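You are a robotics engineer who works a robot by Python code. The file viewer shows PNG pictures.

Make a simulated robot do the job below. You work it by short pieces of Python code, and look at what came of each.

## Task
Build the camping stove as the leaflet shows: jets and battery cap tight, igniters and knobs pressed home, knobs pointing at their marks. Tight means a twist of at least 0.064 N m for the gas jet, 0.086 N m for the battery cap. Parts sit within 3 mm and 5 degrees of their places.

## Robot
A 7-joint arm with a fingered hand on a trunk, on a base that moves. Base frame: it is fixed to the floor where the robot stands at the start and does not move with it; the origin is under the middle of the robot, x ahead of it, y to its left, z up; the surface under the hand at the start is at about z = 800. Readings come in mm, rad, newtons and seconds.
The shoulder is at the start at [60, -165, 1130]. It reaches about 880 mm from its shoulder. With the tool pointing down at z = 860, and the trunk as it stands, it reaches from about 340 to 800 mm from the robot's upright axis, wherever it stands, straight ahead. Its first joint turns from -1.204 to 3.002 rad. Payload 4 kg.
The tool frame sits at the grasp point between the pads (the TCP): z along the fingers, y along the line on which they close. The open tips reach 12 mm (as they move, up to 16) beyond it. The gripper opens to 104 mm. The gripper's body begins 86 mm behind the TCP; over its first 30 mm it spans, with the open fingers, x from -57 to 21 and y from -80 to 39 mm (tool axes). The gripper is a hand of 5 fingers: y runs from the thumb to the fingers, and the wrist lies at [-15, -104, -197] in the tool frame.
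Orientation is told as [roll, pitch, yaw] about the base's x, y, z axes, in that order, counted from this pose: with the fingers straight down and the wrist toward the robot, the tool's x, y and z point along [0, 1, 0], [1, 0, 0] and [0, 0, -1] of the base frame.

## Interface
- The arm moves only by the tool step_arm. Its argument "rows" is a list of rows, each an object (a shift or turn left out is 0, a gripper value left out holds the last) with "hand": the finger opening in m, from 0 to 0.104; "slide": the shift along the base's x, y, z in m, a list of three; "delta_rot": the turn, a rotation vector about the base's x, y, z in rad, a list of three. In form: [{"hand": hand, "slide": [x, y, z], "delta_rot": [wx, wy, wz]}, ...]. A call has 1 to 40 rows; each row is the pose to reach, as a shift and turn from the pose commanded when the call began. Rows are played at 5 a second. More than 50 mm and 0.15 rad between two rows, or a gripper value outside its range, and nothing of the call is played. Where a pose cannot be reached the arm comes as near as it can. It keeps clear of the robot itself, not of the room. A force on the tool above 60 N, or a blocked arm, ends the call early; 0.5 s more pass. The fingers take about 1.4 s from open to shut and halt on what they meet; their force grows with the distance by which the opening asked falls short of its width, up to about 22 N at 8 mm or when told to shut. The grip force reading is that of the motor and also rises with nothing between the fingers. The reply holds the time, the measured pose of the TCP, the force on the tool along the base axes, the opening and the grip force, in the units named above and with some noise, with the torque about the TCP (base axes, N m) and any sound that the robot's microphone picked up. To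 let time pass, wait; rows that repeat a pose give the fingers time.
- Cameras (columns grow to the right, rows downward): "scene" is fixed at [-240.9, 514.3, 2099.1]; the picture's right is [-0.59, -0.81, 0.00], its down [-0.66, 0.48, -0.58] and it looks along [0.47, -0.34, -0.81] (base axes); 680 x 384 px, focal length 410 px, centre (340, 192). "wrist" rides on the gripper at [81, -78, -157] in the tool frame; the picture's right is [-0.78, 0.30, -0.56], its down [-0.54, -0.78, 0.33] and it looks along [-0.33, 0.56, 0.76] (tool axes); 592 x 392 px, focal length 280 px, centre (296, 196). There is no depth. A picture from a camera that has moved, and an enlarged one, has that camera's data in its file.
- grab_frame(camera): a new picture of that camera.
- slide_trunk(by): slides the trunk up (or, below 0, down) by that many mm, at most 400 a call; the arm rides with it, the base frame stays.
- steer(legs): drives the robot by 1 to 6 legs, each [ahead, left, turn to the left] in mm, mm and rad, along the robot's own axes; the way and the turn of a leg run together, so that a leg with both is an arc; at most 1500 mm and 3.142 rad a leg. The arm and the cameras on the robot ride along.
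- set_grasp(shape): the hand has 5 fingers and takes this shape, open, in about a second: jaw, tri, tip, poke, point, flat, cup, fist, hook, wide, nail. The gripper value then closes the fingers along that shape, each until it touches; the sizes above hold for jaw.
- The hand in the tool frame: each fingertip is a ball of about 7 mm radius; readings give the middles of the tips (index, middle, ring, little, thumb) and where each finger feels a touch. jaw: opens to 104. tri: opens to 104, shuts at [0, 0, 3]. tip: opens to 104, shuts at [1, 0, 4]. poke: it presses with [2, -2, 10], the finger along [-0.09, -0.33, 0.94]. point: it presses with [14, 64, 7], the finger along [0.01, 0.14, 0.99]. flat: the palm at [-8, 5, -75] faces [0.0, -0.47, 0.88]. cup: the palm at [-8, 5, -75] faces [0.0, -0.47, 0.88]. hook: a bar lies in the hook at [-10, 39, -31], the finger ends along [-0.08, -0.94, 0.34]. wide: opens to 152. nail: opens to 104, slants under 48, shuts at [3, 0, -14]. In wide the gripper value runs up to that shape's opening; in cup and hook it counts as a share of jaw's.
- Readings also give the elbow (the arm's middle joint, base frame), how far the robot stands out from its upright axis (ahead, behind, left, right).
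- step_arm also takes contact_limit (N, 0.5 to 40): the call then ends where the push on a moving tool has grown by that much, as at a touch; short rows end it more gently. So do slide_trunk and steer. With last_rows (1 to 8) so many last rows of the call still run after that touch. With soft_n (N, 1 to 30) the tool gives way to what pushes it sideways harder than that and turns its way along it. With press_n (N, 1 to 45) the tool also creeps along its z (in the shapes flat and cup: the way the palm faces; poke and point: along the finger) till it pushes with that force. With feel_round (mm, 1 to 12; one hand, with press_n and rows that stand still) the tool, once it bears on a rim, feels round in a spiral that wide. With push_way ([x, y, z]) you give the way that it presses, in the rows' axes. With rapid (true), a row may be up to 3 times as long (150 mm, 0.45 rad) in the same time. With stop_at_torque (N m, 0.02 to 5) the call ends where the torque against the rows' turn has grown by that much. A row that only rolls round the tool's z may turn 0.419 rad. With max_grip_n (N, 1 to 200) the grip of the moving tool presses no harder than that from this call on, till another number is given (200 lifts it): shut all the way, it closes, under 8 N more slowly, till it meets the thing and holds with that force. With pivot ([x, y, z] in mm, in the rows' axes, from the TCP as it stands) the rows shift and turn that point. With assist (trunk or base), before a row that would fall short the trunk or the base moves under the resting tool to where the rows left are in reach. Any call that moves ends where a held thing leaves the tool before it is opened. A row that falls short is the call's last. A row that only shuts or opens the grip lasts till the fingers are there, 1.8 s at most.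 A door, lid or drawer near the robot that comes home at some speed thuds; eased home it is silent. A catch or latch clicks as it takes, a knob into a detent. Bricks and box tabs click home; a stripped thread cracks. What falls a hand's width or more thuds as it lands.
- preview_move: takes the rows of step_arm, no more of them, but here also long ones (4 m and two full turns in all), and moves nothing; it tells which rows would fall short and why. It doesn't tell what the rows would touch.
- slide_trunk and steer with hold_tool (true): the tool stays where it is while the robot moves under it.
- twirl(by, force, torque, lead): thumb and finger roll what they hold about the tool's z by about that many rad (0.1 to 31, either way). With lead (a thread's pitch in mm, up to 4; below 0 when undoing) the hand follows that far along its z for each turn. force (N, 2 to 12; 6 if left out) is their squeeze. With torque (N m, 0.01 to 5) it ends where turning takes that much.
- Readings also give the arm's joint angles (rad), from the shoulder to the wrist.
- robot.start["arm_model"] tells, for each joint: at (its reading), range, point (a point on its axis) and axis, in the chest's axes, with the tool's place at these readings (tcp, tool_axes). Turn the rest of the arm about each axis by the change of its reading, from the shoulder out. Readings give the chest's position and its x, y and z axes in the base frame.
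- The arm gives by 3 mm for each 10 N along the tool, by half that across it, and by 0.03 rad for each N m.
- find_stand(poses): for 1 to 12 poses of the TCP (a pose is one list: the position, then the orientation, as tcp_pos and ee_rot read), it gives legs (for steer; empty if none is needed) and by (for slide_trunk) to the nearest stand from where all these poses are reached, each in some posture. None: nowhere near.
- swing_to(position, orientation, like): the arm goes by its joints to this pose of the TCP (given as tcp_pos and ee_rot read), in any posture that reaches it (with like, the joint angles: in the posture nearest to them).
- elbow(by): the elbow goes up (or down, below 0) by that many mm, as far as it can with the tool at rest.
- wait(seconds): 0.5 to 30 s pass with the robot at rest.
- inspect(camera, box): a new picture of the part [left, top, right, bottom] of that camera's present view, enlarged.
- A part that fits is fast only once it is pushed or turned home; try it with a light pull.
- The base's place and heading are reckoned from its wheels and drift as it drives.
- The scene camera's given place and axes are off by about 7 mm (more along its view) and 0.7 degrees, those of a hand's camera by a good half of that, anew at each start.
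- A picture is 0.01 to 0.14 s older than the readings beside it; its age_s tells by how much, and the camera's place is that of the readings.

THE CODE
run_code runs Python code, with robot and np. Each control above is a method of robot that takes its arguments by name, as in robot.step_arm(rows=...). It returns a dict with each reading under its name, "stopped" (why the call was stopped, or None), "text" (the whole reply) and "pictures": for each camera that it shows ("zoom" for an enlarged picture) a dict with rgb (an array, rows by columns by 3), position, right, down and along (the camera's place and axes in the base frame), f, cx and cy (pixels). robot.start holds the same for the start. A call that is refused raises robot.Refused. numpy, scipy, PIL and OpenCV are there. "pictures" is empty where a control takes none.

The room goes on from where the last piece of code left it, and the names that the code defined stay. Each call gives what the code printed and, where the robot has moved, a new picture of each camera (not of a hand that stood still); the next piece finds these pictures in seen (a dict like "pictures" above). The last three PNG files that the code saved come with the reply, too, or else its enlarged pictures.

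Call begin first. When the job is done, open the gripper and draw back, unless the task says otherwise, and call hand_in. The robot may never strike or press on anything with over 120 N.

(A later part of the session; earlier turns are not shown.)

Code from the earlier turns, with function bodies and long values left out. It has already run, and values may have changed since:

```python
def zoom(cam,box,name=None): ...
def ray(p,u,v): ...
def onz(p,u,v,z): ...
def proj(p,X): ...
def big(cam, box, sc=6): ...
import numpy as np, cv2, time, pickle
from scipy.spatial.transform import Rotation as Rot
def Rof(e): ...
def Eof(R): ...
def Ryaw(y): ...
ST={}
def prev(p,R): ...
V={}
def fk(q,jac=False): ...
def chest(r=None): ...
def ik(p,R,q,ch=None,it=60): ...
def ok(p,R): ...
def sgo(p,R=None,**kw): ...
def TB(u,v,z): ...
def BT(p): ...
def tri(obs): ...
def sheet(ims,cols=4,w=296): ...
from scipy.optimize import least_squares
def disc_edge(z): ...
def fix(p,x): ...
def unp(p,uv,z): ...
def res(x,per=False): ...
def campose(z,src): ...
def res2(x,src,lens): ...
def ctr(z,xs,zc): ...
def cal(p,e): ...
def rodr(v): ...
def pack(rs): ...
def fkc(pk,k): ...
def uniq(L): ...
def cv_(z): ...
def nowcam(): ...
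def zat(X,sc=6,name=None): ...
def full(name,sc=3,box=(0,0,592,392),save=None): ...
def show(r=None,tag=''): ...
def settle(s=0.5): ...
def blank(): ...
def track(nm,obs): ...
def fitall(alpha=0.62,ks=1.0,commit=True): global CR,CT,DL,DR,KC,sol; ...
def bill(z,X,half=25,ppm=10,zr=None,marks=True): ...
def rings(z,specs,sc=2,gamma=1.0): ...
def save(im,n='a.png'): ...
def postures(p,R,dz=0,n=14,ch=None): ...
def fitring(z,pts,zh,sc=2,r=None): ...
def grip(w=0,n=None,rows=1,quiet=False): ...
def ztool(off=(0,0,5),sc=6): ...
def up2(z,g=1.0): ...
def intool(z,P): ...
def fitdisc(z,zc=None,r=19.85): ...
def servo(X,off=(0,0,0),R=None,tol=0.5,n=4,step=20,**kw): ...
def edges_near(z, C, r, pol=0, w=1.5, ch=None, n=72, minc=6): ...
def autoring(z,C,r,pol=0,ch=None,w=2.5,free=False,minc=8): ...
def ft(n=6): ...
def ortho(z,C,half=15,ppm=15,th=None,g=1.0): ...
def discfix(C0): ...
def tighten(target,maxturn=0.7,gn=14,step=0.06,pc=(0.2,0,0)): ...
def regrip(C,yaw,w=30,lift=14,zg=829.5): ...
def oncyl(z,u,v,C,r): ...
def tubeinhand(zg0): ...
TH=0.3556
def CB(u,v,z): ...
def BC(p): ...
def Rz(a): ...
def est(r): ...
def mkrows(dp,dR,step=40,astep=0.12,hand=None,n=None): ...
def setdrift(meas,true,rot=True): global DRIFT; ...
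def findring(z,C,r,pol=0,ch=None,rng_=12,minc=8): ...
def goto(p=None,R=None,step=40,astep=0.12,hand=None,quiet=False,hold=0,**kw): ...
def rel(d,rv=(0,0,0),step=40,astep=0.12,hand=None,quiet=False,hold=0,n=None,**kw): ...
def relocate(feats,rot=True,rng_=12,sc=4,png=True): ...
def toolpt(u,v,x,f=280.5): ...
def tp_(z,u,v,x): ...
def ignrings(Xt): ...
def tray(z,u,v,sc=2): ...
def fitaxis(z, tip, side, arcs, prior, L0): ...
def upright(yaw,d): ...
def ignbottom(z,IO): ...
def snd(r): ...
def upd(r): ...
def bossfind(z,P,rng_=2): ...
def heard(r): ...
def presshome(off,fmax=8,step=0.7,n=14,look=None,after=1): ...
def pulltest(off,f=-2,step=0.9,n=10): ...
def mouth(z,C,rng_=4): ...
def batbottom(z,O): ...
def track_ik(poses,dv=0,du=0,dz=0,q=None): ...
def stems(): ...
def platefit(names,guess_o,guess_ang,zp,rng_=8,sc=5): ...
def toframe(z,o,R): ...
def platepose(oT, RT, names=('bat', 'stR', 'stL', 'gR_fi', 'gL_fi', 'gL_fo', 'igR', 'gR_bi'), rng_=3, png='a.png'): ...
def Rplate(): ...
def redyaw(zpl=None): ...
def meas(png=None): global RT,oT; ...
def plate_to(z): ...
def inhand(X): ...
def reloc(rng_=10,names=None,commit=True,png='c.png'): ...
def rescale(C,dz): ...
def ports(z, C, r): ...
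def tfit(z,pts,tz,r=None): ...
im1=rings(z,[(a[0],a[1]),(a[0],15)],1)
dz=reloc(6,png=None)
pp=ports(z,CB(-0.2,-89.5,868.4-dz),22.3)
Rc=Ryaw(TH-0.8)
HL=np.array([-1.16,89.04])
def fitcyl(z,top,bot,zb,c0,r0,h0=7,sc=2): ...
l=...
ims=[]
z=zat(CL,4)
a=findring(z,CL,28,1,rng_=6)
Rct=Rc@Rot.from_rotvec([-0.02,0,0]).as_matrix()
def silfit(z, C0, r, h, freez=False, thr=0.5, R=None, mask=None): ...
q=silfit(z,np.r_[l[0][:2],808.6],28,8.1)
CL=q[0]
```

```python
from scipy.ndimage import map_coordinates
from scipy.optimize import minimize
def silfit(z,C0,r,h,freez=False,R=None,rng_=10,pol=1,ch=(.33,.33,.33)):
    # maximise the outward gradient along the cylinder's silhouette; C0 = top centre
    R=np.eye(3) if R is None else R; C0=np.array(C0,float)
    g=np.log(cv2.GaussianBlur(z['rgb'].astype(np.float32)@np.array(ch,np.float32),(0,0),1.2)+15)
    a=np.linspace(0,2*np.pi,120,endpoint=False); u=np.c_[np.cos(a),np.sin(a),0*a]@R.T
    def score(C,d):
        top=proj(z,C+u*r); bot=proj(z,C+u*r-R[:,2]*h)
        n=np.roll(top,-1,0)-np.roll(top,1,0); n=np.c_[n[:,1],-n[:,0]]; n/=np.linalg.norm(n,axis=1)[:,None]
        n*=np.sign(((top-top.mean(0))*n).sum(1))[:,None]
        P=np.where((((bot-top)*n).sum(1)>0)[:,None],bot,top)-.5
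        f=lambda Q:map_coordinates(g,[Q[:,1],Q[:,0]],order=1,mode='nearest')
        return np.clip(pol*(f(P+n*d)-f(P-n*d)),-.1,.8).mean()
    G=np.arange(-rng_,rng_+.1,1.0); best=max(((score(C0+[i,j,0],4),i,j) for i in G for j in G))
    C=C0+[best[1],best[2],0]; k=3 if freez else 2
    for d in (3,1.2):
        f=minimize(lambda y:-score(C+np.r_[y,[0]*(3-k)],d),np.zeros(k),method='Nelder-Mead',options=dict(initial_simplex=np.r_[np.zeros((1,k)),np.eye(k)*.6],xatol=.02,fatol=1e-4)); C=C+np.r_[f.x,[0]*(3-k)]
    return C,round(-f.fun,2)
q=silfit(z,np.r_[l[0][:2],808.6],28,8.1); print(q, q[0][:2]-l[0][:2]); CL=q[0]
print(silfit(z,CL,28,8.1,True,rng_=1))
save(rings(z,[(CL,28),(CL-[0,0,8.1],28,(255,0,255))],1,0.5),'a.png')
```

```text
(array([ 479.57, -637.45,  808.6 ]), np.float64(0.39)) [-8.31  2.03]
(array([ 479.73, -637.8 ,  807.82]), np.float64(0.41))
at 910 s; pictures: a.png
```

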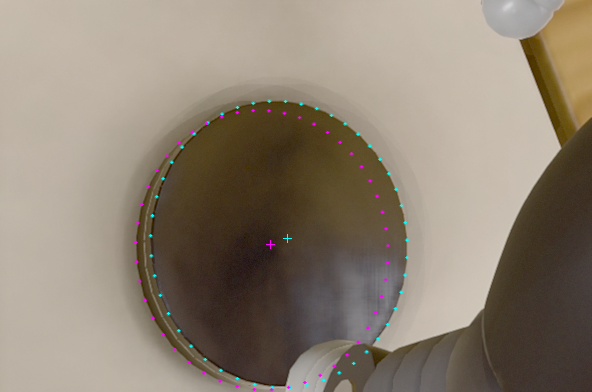

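```python
Rct=Rc@Rot.from_rotvec([-0.03,0,0]).as_matrix()
servo((CL[0],CL[1],832),(0.6,0,4),Rct,n=3)
servo((CL[0],CL[1],815),(0.6,0,4),Rct,step=4,n=3,contact_limit=3)
r=rel((0,0,-10),step=1.5,contact_limit=2,quiet=True)
for i in range(6):
    r=rel((0,0,-0.7),quiet=True); r=settle(); print(ST['p'].round(1),r['mean force'],r['touch'] if 'touch' in r else '', r['fingertips'][0],r['fingertips'][1],r['fingertips'][4])
    if r['mean force'][2]>4: break
show()
```

```text
servo 2 err [0.41 0.04 0.39] rot [-1.28  2.56  5.02] mrad
servo 2 err [-0.66  0.77 -0.78] rot [-0.05  3.07  4.68] mrad
 t 919.3 p [ 479.3 -639.6  814.6] e [ 0.   -0.03 -0.45] raw [479.0, -630.8, 812.8] F [0.7, -0.2, -0.3] T [0.0, 0.02, -0.01] w 66.1 g 0.0 stop: stopped in row 6: the force on the tool changed by as much as was asked; the commanded pose now lies on the row's line, as far along as the tool got
    | stops so far: 1, the hardest at 63 N
    | stopped in row 6: the force on the tool changed by as much as was asked; the commanded pose now lies on the row's line, as far along as the tool got
[ 479.4 -638.7  814.3] [0.51, -0.19, 2.35] [None, None, None, None, [4.2, -46.7, 10.9]] [8.7, 40.3, 4.2] [-9.3, 40.3, 3.6] [0.3, -41.2, 2.6]
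[ 479.6 -638.7  815.3] [0.11, 0.26, 3.89] [None, None, None, None, [3.4, -45.5, 10.9]] [8.7, 40.3, 4.2] [-9.3, 40.3, 3.6] [0.3, -41.2, 2.6]
[ 479.5 -638.9  814.5] [0.15, -0.32, 3.78] [None, None, None, None, [3.9, -46.1, 10.4]] [8.7, 40.3, 4.2] [-9.3, 40.3, 3.6] [0.3, -41.2, 2.6]
[ 479.2 -639.2  813.2] [0.27, -0.04, 5.61] [None, None, None, None, [3.5, -46.1, 10.8]] [8.7, 40.3, 4.2] [-9.3, 40.3, 3.6] [0.3, -41.2, 2.6]
 t 923.1 p [ 479.2 -639.2  813.2] e [ 0.   -0.03 -0.45] raw [480.1, -631.0, 812.6] F [0.27, -0.04, 5.61] T [0.13, 0.22, 0.02] w 66.0 g 0.2 stop: None
    | touch: [-, -, -, -, [3.5, -46.1, 10.8]]
    | stops so far: 1, the hardest at 63 N
at 923 s; pictures: scene, wrist
```

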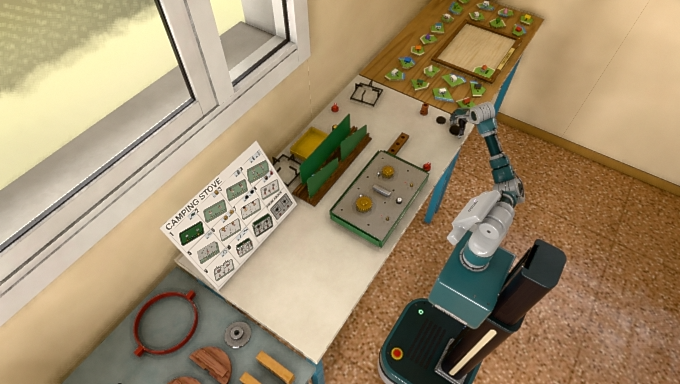

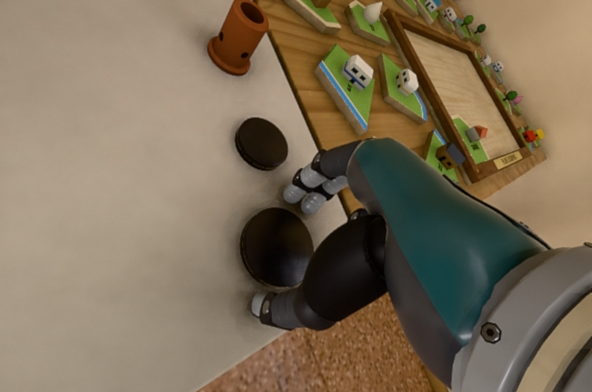

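```python
def touches(r): return [None if t is None else t for t in r['touch']]
for i in range(5):
    r=rel((0,0,0),ST['R']@np.array([0.007,0,0]),quiet=True,pivot=list(ST['R']@np.array([3,-46,11]))); r=settle()
    print(Eof(ST['R']).round(3),r['mean force'],r['touch'])
    if r['touch'][0] is not None or r['touch'][1] is not None: break
z=ztool((0,0,5),3); q=silfit(z,CL,28,8.1,rng_=3); print(q,ST['R'].T@(q[0]-ST['p']))
save(rings(z,[(q[0],28)],2,0.5),'a.png')
```

```text
[ 0.   -0.03 -0.45] [0.6, 0.28, 4.94] [None, None, None, None, [3.9, -45.6, 11.9]]
[-0.01 -0.02 -0.45] [0.53, 0.59, 5.43] [None, None, None, None, [2.9, -46.1, 11.1]]
[-0.01 -0.01 -0.45] [-0.21, 0.87, 4.94] [None, None, None, None, [4.3, -45.8, 11.1]]
[-0.01 -0.01 -0.45] [0.56, 0.27, 5.5] [None, [-12.0, 40.3, 11.3], None, None, [4.3, -46.3, 12.6]]
(array([ 478.99, -637.12,  808.6 ]), np.float64(0.29)) [ 1.91 -1.99  3.65]
at 927 s; pictures: scene, wrist, a.png
```

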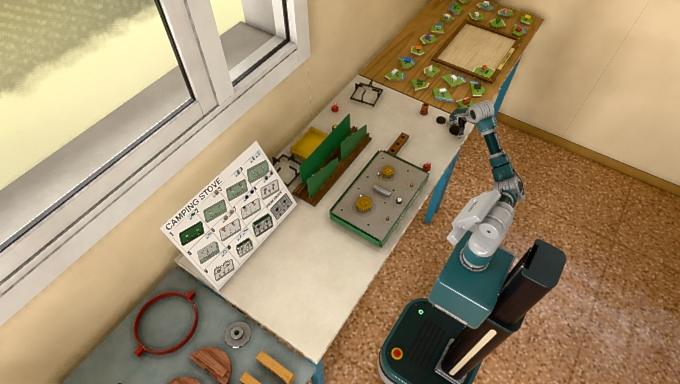

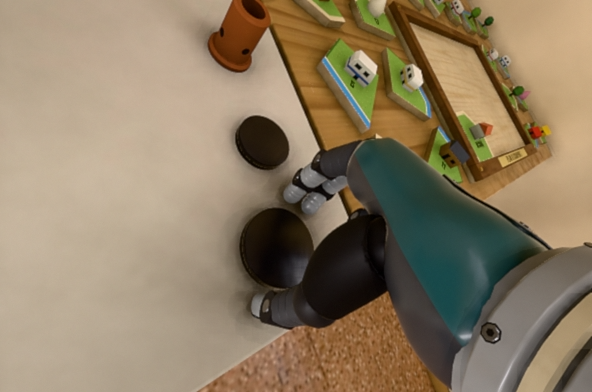

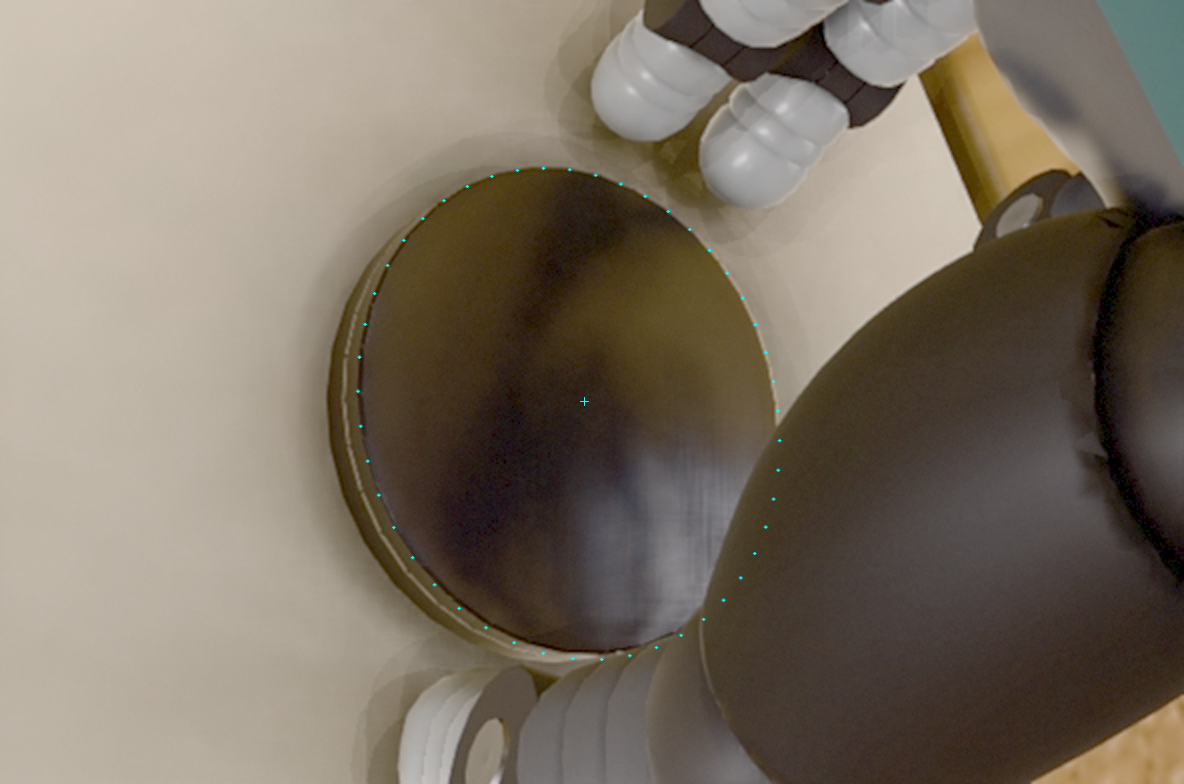

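```python
def tl(r): print(r['time'],ST['p'][2].round(1),r.get('mean force'),r['width'],r['gripper_force'],[t for t in r['touch'] if t is not None],[r['fingertips'][i] for i in (0,1,4)])
r=grip(0,5,quiet=True); tl(r); r=settle(); tl(r)
r=rel((0,0,7),step=3.5,quiet=True); tl(r)
for i in range(4):
    r=settle(1.0); tl(r)
z=ztool((0,0,5),3); save(rings(z,[],2,0.5),'a.png')
```

```text
928.0 812.7 [-0.45, 1.23, 5.32] 50.3 6.1 [[8.6, 29.0, 7.2], [-7.3, 26.1, 3.7], [2.1, -30.0, 4.3]] [[8.2, 31.9, 3.9], [-8.7, 31.2, 3.9], [0.2, -34.0, 2.5]]
928.6 811.9 [0.01, -0.26, 1.62] 49.2 4.7 [[10.0, 27.0, 7.5], [-7.0, 24.9, 4.0], [0.6, -29.3, 3.2]] [[8.9, 31.3, 4.2], [-8.4, 30.2, 4.5], [-0.5, -35.0, 2.3]]
929.5 819.2 None 49.1 4.7 [[7.8, 25.9, 3.7], [-6.7, 24.7, 4.5], [1.2, -29.0, 2.2]] [[8.9, 31.3, 4.2], [-8.4, 30.2, 4.5], [-0.5, -35.0, 2.3]]
930.5 819.2 [0.02, -0.12, -1.11] 49.1 4.9 [[7.5, 25.7, 4.1], [-6.7, 25.7, 4.2], [1.7, -29.6, 2.9]] [[8.9, 31.3, 4.2], [-8.4, 30.2, 4.5], [-0.5, -35.0, 2.3]]
931.5 819.2 [0.1, 0.32, -1.2] 49.1 4.5 [[8.3, 25.8, 3.7], [-6.9, 24.5, 4.4], [0.3, -29.1, 3.7]] [[8.9, 31.3, 4.2], [-8.4, 30.2, 4.5], [-0.5, -35.0, 2.3]]
932.5 819.2 [0.14, -0.03, -1.16] 49.1 5.2 [[7.9, 26.0, 3.5], [-7.5, 25.3, 4.5], [1.6, -29.2, 2.0]] [[8.9, 31.3, 4.2], [-8.4, 30.2, 4.5], [-0.5, -35.0, 2.3]]
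933.5 819.2 [0.56, 0.03, -0.97] 49.1 4.7 [[8.6, 25.3, 4.5], [-7.6, 24.9, 3.7], [1.6, -29.0, 3.3]] [[8.9, 31.3, 4.2], [-8.4, 30.2, 4.5], [-0.5, -35.0, 2.3]]
at 934 s; pictures: scene, wrist, a.png
```

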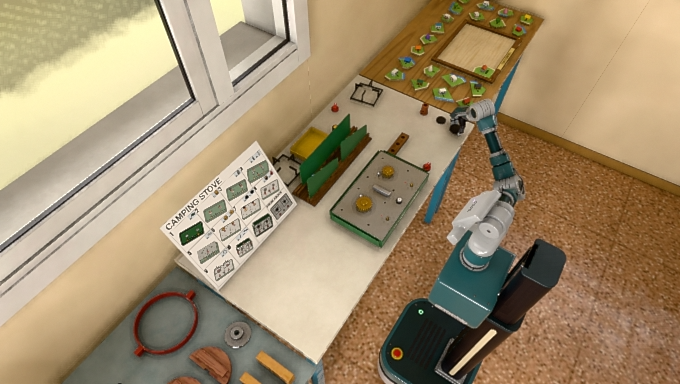

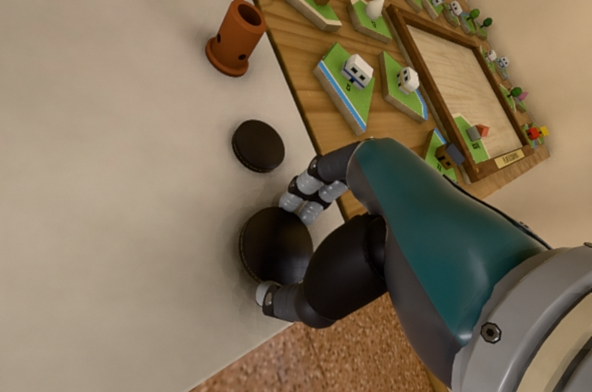

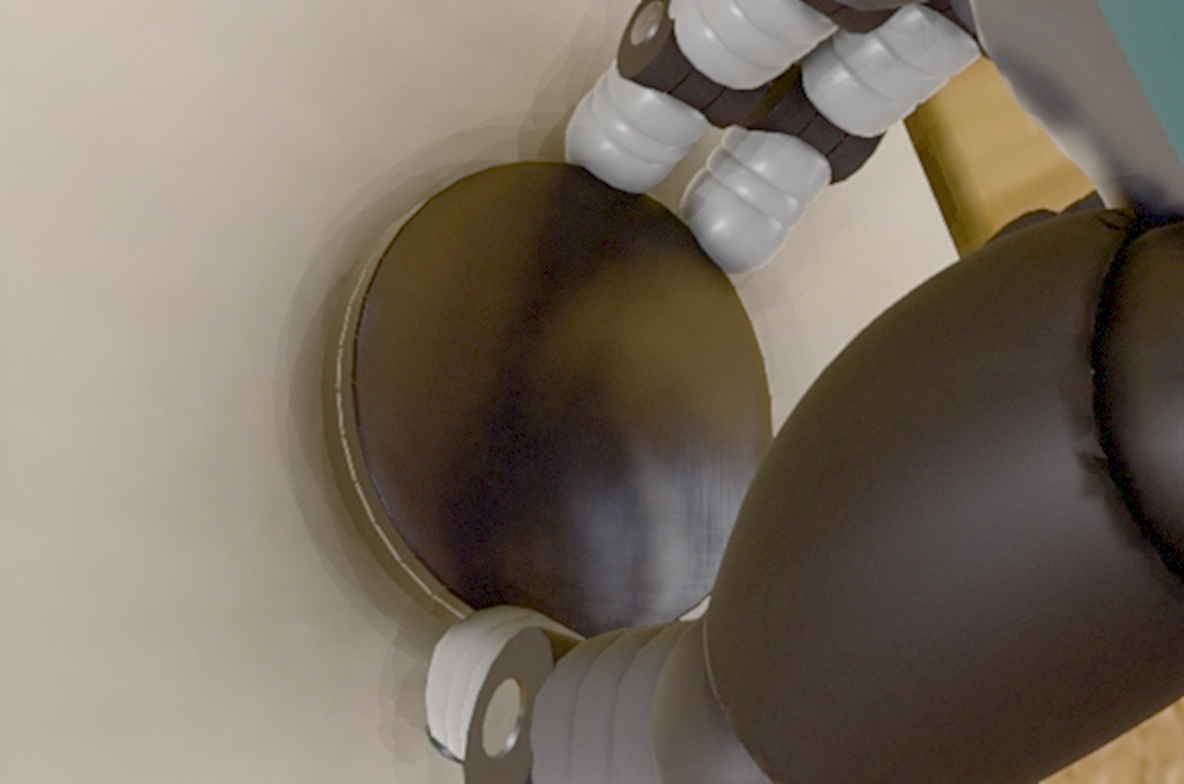

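```python
def capintool(r_,h=8.1,tz=3.6,sc=3):
    z=ztool((0,0,5),sc); C=ST['p']+ST['R']@np.array([1,-1,tz]); Rr=ST['R']@np.diag([1,-1,-1.])
    q=silfit(z,C,r_,h,R=Rr,rng_=3); return ST['R'].T@(q[0]-ST['p']),q[1],rings(z,[(q[0],r_),(q[0]-[0,0,h],r_,(255,0,255))],1,0.5)
o,s_,im0=capintool(28); print(o,s_)
r=rel((0,0,78),step=13,quiet=True); tl(r)
Rh=Ryaw(TH+0.35)
print(ok(CB(0,45,897),Rh))
r=sgo(CB(0,50,897),Rh,step=22,astep=0.06,quiet=True); r=settle(); tl(r)
dz=reloc(6,png=None)
o,s_,im1=capintool(28); print(o,s_)
z=zat(CB(0,90,866),4)
pp=ports(z,CB(*HL,868.4-dz),28.1); print(BC(pp[0]),pp[1:])
save(sheet([im0,im1],2,592),'a.png')
```

```text
[ 3.39 -1.99  3.59] 0.21
935.1 897.4 None 49.1 5.0 [[7.9, 26.1, 4.4], [-7.1, 25.7, 3.5], [0.2, -28.5, 2.1]] [[8.9, 31.3, 4.2], [-8.4, 30.2, 4.5], [-0.5, -35.0, 2.3]]
True
 t 940.7 p [ 397.7 -125.5  896.3] e [ 0.   -0.    0.63] raw [397.1, -117.7, 896.5] F [-0.4, 0.7, -1.4] T [0.01, 0.01, 0.05] w 30.8 g 0.0 stop: stopped in row 26: the held thing left the tool; the commanded pose is now the measured one
    | stops so far: 1, the hardest at 63 N
    | stopped in row 26: the held thing left the tool; the commanded pose is now the measured one
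Traceback (most recent call last):
  File "code142", line 8, in <module>
    r=sgo(CB(0,50,897),Rh,step=22,astep=0.06,quiet=True); r=settle(); tl(r)
                                                                      ~~^^^
  File "code141", line 1, in tl
    def tl(r): print(r['time'],ST['p'][2].round(1),r.get('mean force'),r['width'],r['gripper_force'],[t for t in r['touch'] if t is not None],[r['fingertips'][i] for i in (0,1,4)])
                                                                                                                 ~^^^^^^^^^
KeyError: 'touch'
at 942 s; pictures: scene, wrist, 1957_zoom.png
```

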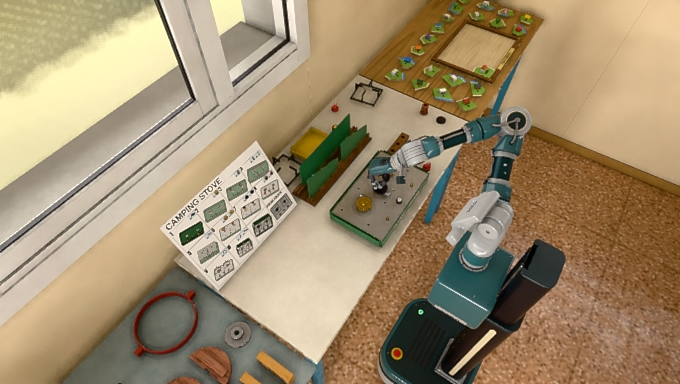

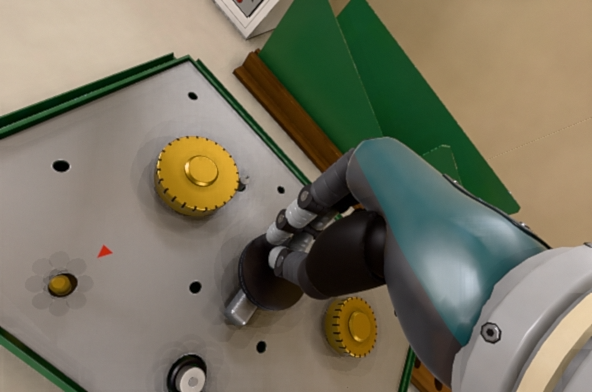

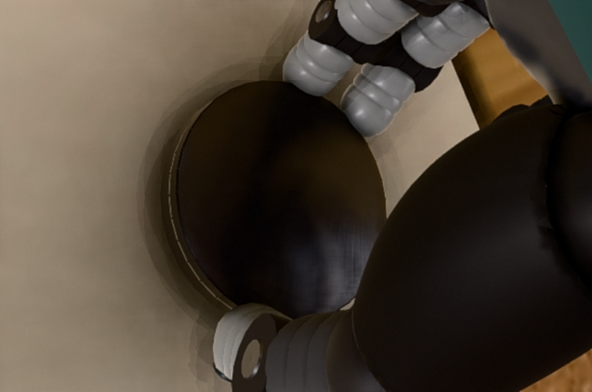

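```python
def tl(r): print(r['time'],ST['p'][2].round(1),r.get('mean force'),r['width'],r['gripper_force'],[t for t in r.get('touch',[]) if t is not None],[r['fingertips'][i] for i in (0,1,4)])
print(BC(ST['p']))
rel((0,0,25),step=12,quiet=True); grip(80,quiet=True)
sgo(CB(-5,-45,925),None,quiet=True); settle()
z=zat(CB(-5,0,868),3); V['cap_a']=z
save(rings(z,[],2,0.6),'a.png')
```

```text
[ -8.81  11.83 896.1 ]
at 946 s; pictures: scene, wrist, a.png
```

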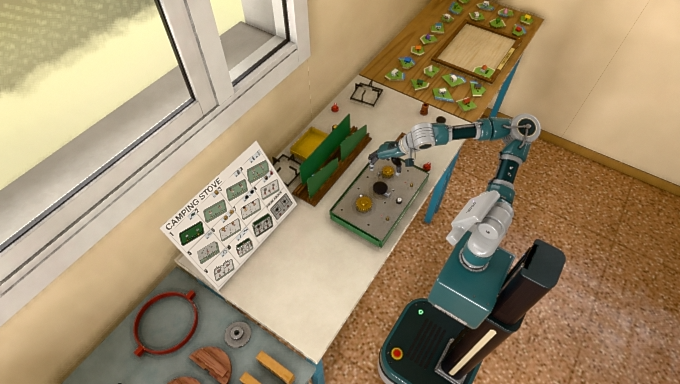

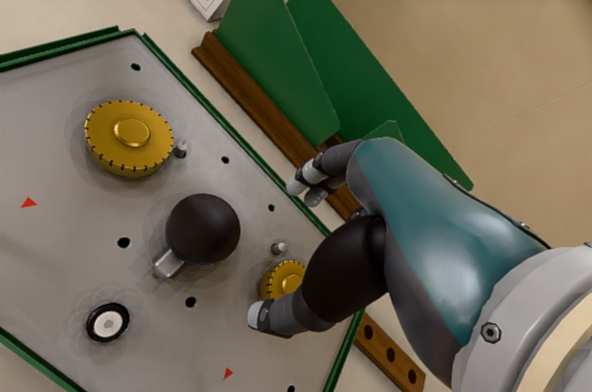

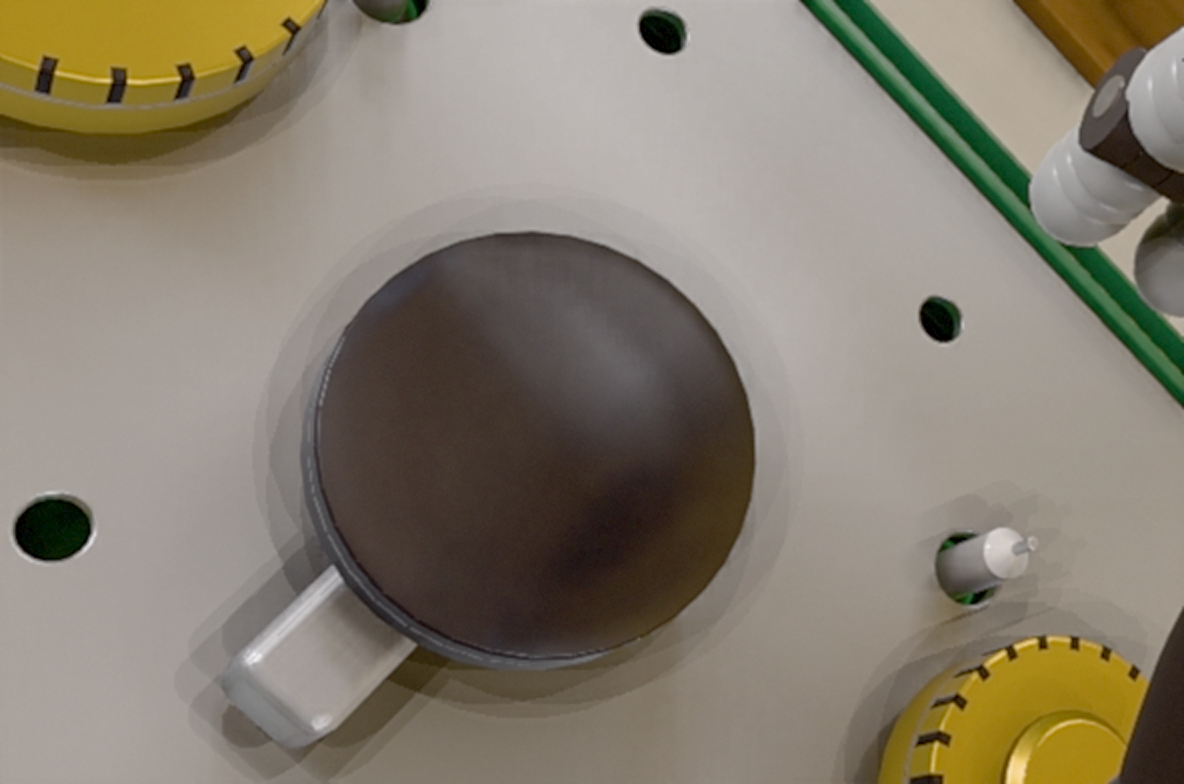

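```python
dz=reloc(6,png=None)
z=zat(CB(-8,0,870),3)
q=silfit(z,CB(-8,0,875),28,8.1,True,rng_=10); print(BC(q[0]),q[1])
im0=rings(z,[(q[0],28),(q[0]-[0,0,8.1],28,(255,0,255))],1,0.6)
sgo(CB(-25,10,935),Ryaw(TH+0.7),quiet=True); settle()
dz=reloc(6,png=None)
z=zat(CB(-8,0,870),3)
q2=silfit(z,q[0],28,8.1,True,rng_=3); print(BC(q2[0]),q2[1])
im1=rings(z,[(q2[0],28),(q2[0]-[0,0,8.1],28,(255,0,255))],1,0.6)
save(sheet([im0,im1],2,592),'a.png')
```

```text
['gL_fi', 'gL_bo', 'gL_bi', 'gR_fi', 'gR_bi'] dz -0.09
drift [ 2.45 -8.92 -3.31] res [ 0.1  -0.11  0.08  0.15 -0.09 -0.03  0.06 -0.01 -0.15  0.  ]
[-15.97  -0.14 872.82] 0.48
['gL_fo', 'gL_fi', 'gL_bo', 'gR_fi', 'gR_bo'] dz -0.52
drift [ 2.28 -9.41 -2.43] res [-0.04 -0.03  0.07 -0.25  0.14  0.29  0.08 -0.17 -0.25  0.16]
[-15.65  -0.34 872.93] 0.54
at 947 s; pictures: scene, wrist, a.png
```

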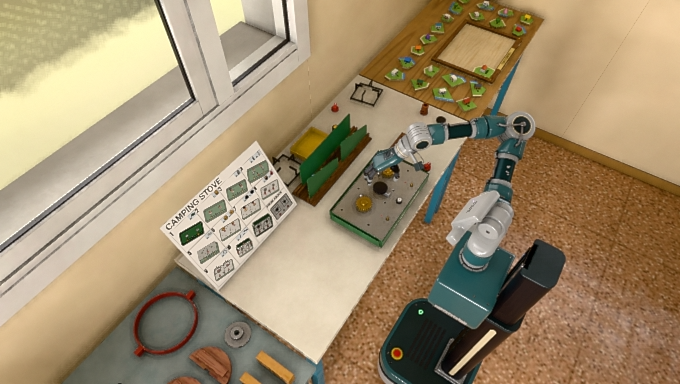

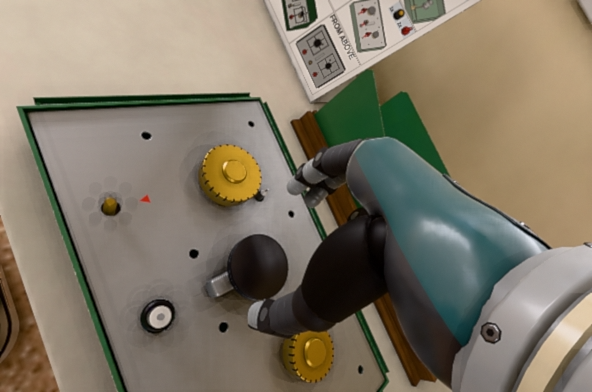

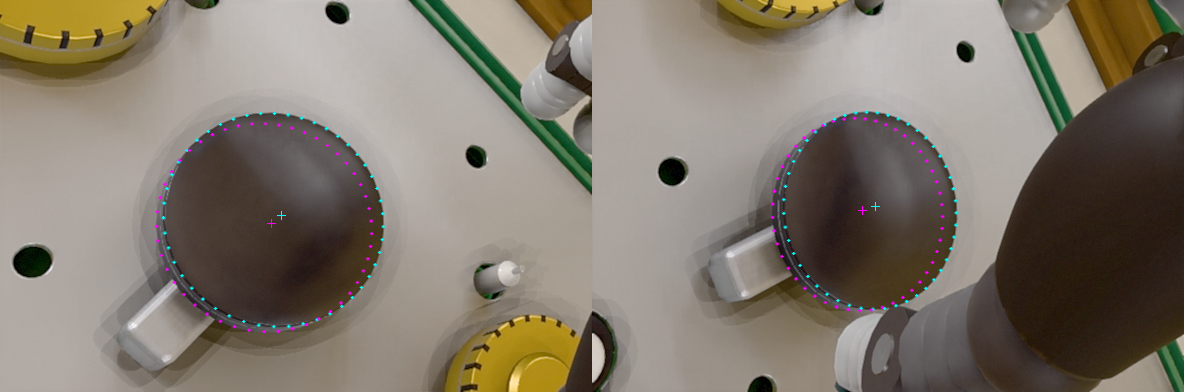

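```python
Rg=Ryaw(TH+0.7)@Rot.from_rotvec([-0.014,0,0]).as_matrix()
grip(70,quiet=True); settle(); print(ST['r']['width'])
servo(CB(-15.8,-0.2,890),(0.5,-1,3.6),Rg,n=3)
dz=reloc(5,png=None)
z=ztool((0,0,20),3); q=silfit(z,CB(-15.8,-0.2,872.9-dz),28,8.1,rng_=3); print(BC(q[0]),q[1])
Cc=q[0].copy()
servo(Cc-[0,0,3],(0.5,-1,3.6),Rg,n=4,step=4,contact_limit=2)
z=ztool((0,0,5),3); save(rings(z,[(Cc,28)],2,0.6),'a.png')
```

```text
69.2
servo 2 err [-0.69  0.32 -0.53] rot [-1.73  2.85 -4.93] mrad
['gL_fo', 'gL_fi', 'gL_bo', 'gR_fi', 'gR_bo'] dz -0.61
drift [ 1.91 -9.24 -1.58] res [-0.04 -0.1   0.07 -0.29  0.19  0.38  0.07 -0.19 -0.29  0.19]
[-15.86  -0.3  873.51] 0.58
servo 3 err [ 0.21 -0.99 -0.36] rot [-1.42 -0.31  1.8 ] mrad
at 958 s; pictures: scene, wrist, a.png
```

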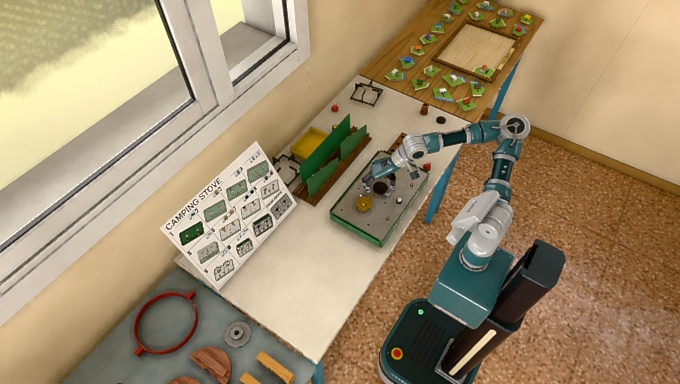

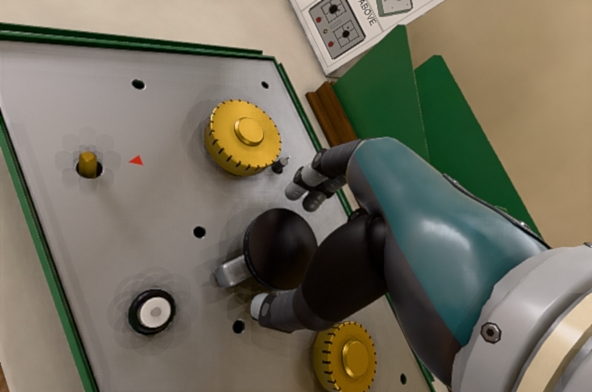

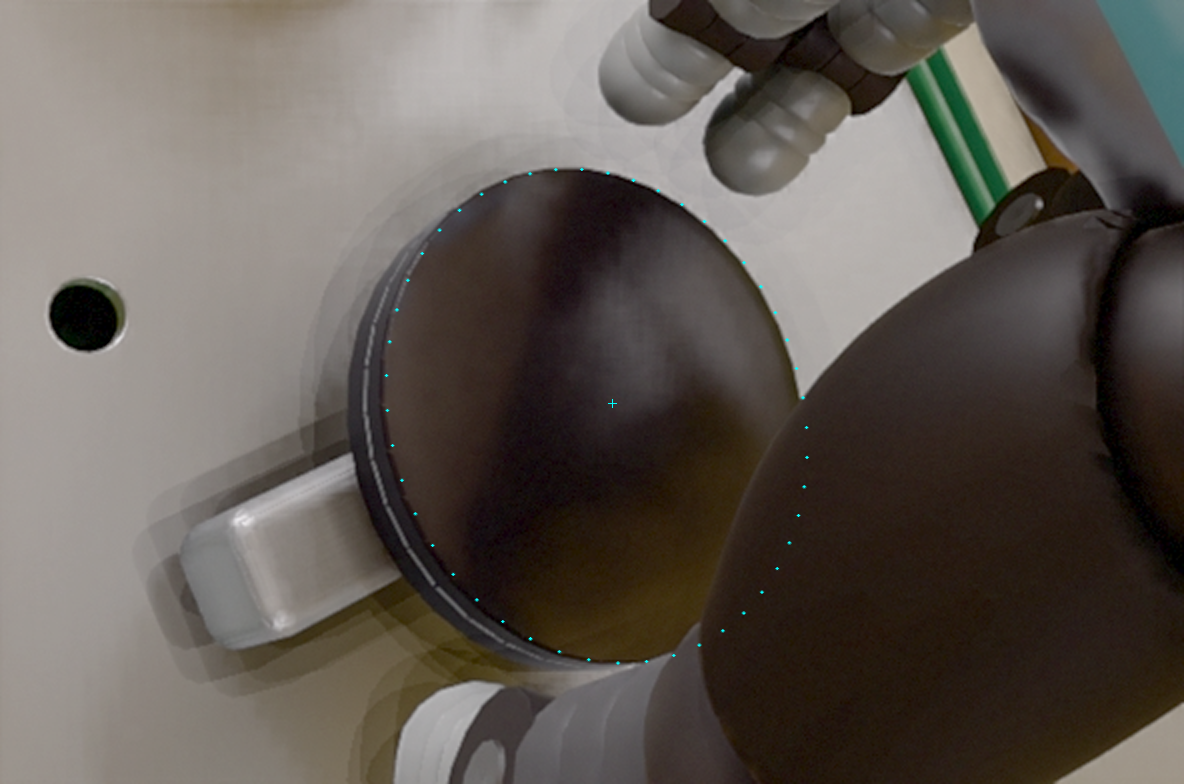

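```python
r=grip(0,7,quiet=True); tl(r); r=settle(); tl(r)
tz=ST['p'][2]-Cc[2]
r=rel((0,0,14),step=5,quiet=True); tl(r)
o,s_,im0=capintool(28,tz=tz); print(o,s_)
z=zat(CB(0,90,866),4)
pp=ports(z,CB(*HL,868.4-dz),28.1); print(BC(pp[0]),pp[1:])
save(im0,'a.png')
```

```text
959.0 874.5 [-0.18, 0.0, -0.06] 50.3 6.7 [[7.9, 26.8, 3.0], [-7.1, 26.6, 3.8], [2.2, -28.1, 3.6]] [[9.2, 32.4, 3.4], [-9.2, 31.1, 4.3], [0.2, -34.1, 3.0]]
959.5 874.4 [0.17, 0.09, -0.05] 48.8 7.3 [[7.6, 25.7, 2.3], [-7.1, 25.3, 2.9], [1.9, -28.4, 3.4]] [[9.1, 31.1, 4.3], [-8.9, 30.0, 3.7], [0.2, -34.1, 3.0]]
960.6 887.5 None 48.8 6.5 [[7.6, 26.0, 2.7], [-7.3, 24.5, 3.2], [1.6, -28.6, 3.0]] [[9.1, 31.1, 4.3], [-8.9, 30.0, 3.7], [0.2, -34.1, 3.0]]
[1.18 0.04 0.92] 0.39
[ -2.86  88.82 869.01] (np.float64(28.11), 13)
at 961 s; pictures: scene, wrist, a.png
```

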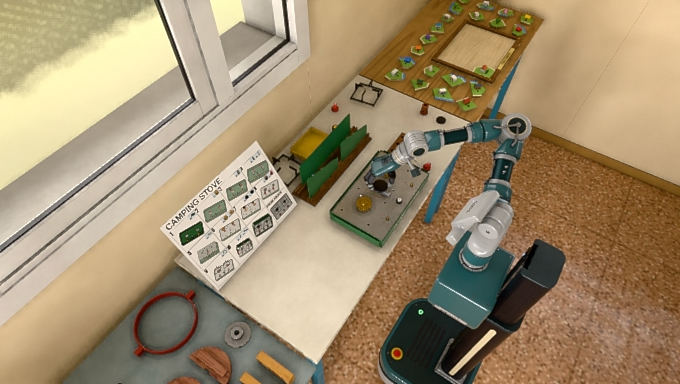

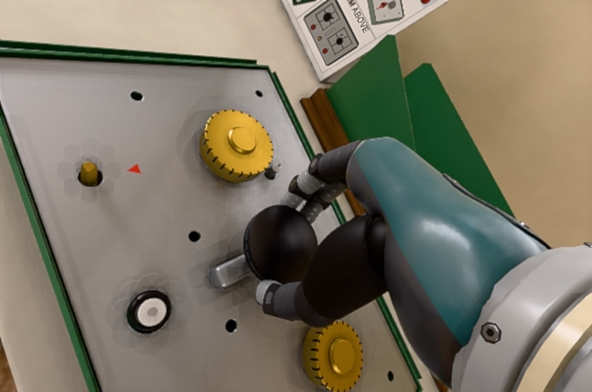

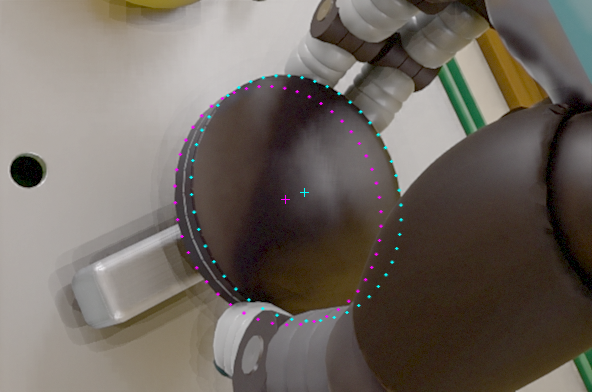

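```python
Rh2=Ryaw(TH+0.4)@Rot.from_rotvec([-0.014,0,0]).as_matrix()
r=sgo(CB(-4,42,891),Rh2,step=20,astep=0.08,quiet=True); r=settle(); tl(r)
dz=reloc(5,png=None)
z=zat(CB(0,90,866),4)
pp=ports(z,CB(*HL,868.4-dz),28.1); print(BC(pp[0]),pp[1:])
a=findring(z,CB(*HL,872-dz),10.3,0,rng_=3); print(BC(a[0]),a[1:])
o,s_,im0=capintool(28,tz=0.9); print(o,s_)
save(sheet([im0,rings(z,[(pp[0],28.1),(a[0],a[1])],1)],2,592),'a.png')
```

```text
962.5 891.9 [0.15, 0.07, -0.93] 48.6 7.0 [[8.5, 26.3, 3.6], [-6.9, 25.2, 2.7], [1.1, -28.9, 3.1]] [[9.1, 31.1, 4.3], [-8.9, 30.0, 3.7], [0.2, -34.1, 3.0]]
['gL_fo', 'gL_fi', 'gL_bo', 'gR_bo'] dz 0.04
drift [ 2.52 -9.19 -4.93] res [-0.06 -0.09  0.02 -0.15  0.14  0.17 -0.1   0.08]
[ -0.93  88.99 868.36] (np.float64(28.34), 10)
[ -0.59  89.06 871.96] (np.float64(10.08), 60)
[ 1.27 -0.06  0.91] 0.33
at 962 s; pictures: scene, wrist, a.png
```

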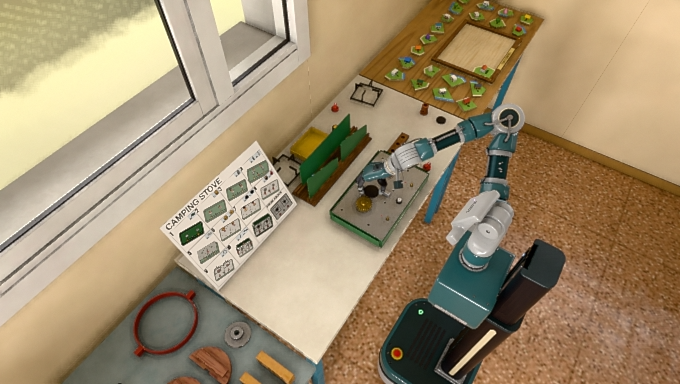

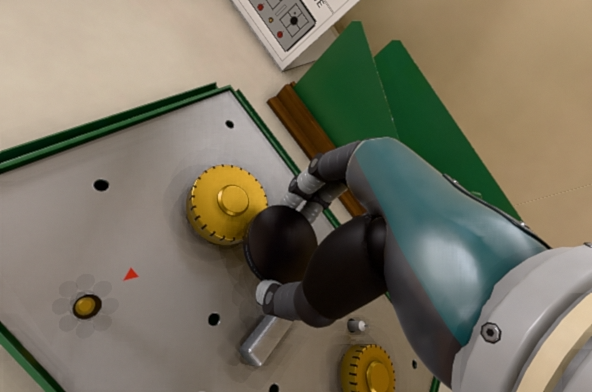

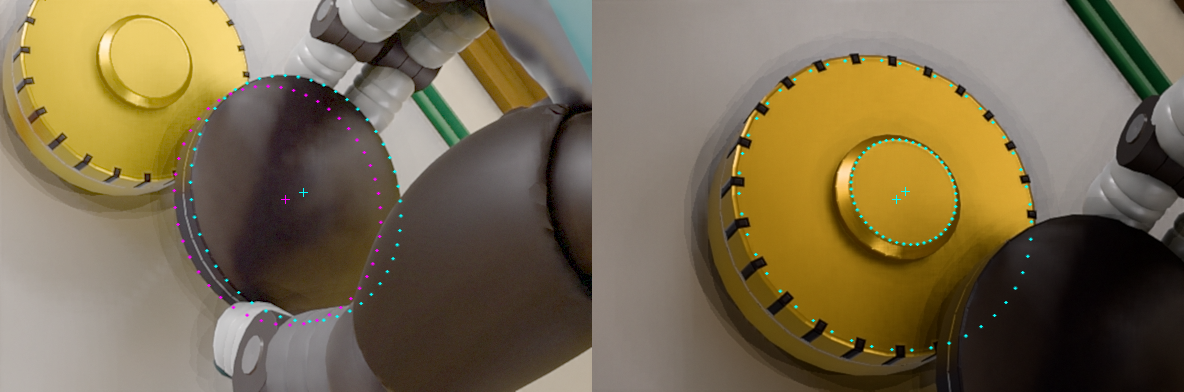

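```python
offC=np.array([1.25,0,9.0])
r=goto(CB(-0.8,89.0,881)-Rh2@offC,Rh2,step=20,quiet=True)
servo(CB(-0.8,89.0,876),offC,Rh2,tol=0.5,n=3,contact_limit=3)
r=rel((0,0,-11),step=1.5,contact_limit=2.0,quiet=True); r=settle(); print(BC(ST['p']+ST['R']@offC)); tl(r)
z=ztool((0,0,5),3); save(rings(z,[],2,0.6),'a.png')
```

```text
servo 1 err [ 0.43 -0.04 -0.73] rot [-1.44 -0.72 -3.63] mrad
 t 966.7 p [379.9 -50.8 878.3] e [ 0.   -0.01  0.76] raw [378.0, -42.3, 879.3] F [0.6, -0.3, -0.3] T [0.02, 0.0, 0.0] w 48.7 g 6.8 stop: stopped in row 8: the force on the tool changed by as much as was asked; the commanded pose now lies on the row's line, as far along as the tool got
    | touch: [[9.3, 26.0, 2.1], [-7.0, 24.9, 2.3], -, -, [2.7, -28.8, 2.4]]
    | stops so far: 1, the hardest at 63 N
    | stopped in row 8: the force on the tool changed by as much as was asked; the commanded pose now lies on the row's line, as far along as the tool got
[ -0.56  89.31 869.32]
967.2 878.3 [-0.25, -0.51, -0.25] 48.7 7.4 [[9.5, 25.4, 2.1], [-7.8, 24.7, 1.8], [1.9, -29.5, 3.0]] [[9.1, 31.1, 4.3], [-8.9, 30.0, 3.7], [1.2, -34.5, 2.0]]
at 967 s; pictures: scene, wrist, a.png
```

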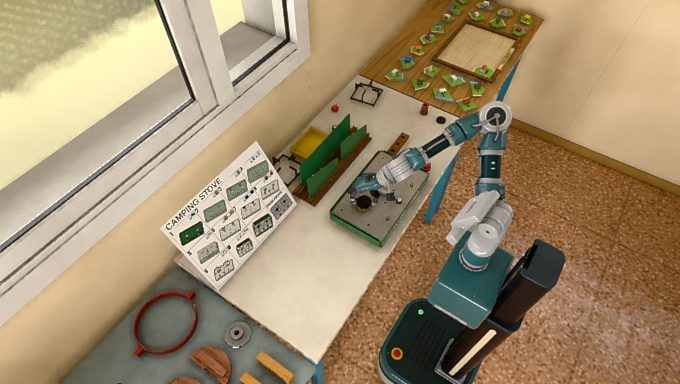

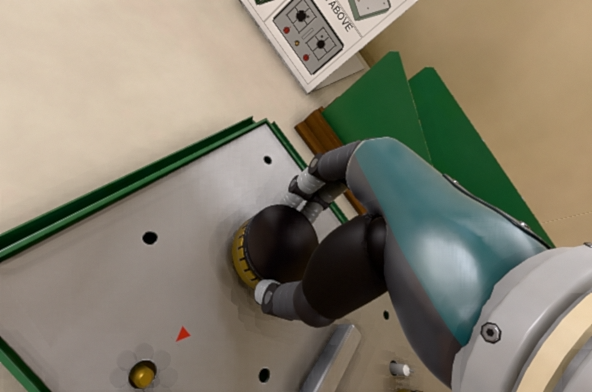

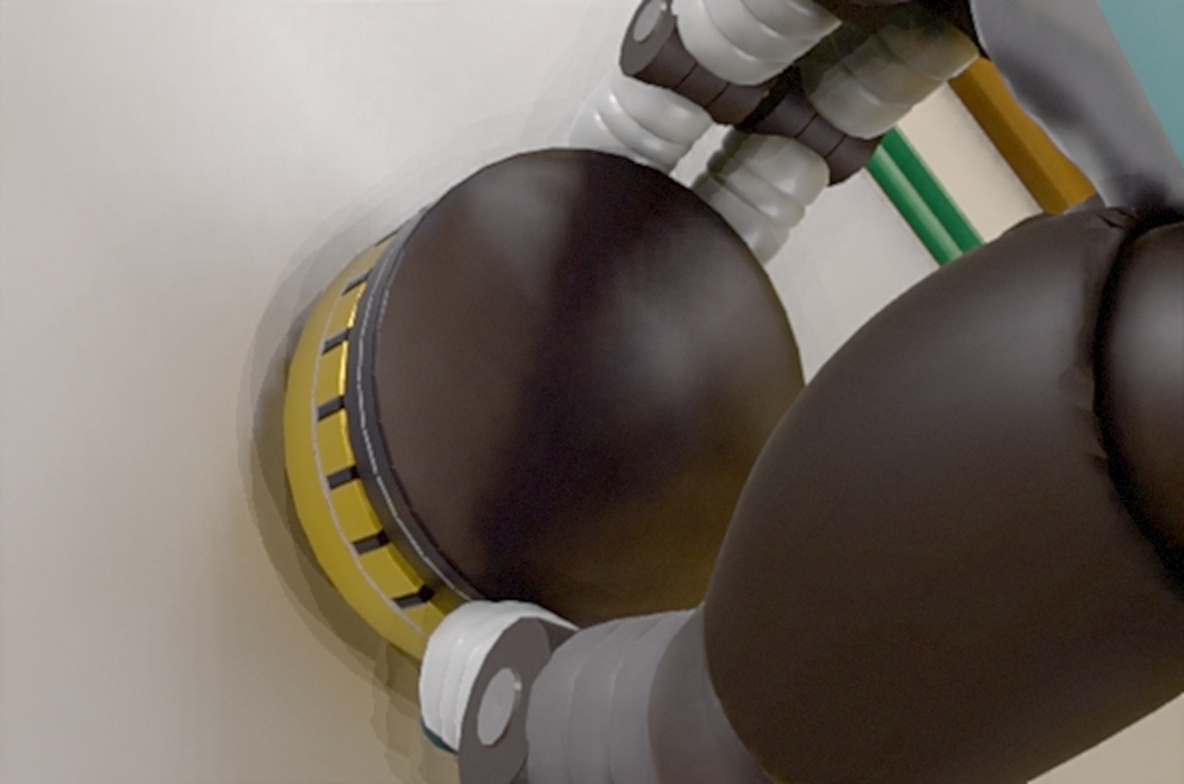

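```python
r=rel((0,0,-1.2),quiet=True); r=settle(); tl(r)
grip(68,quiet=True); rel((0,0,35),step=12,quiet=True)
sgo(CB(0,45,915),Rh,quiet=True); settle()
dz=reloc(5,png=None)
z=zat(CB(0,90,870),4)
q=silfit(z,CB(-0.8,89,876.5),28,8.1,True,rng_=2); print(BC(q[0]),q[1])
save(rings(z,[(CB(-0.8,89,876.5-dz),28),(CB(-0.8,89,868.4-dz),28,(255,0,255))],2,0.6),'a.png')
```

```text
968.2 877.9 [0.65, -0.72, 2.46] 47.9 6.9 [[9.3, 25.8, 3.0], [-6.9, 25.3, 4.4], [1.7, -28.4, 2.7]] [[9.1, 31.1, 4.3], [-8.8, 30.4, 3.6], [1.2, -34.5, 2.0]]
['gL_fo', 'gL_fi', 'gL_bo', 'gR_bo'] dz -0.04
drift [ 2.05 -8.71 -4.35] res [-0.01 -0.08 -0.01 -0.02  0.06  0.08 -0.03  0.02]
[ -1.19  90.43 876.3 ] 0.5
at 973 s; pictures: scene, wrist, a.png
```

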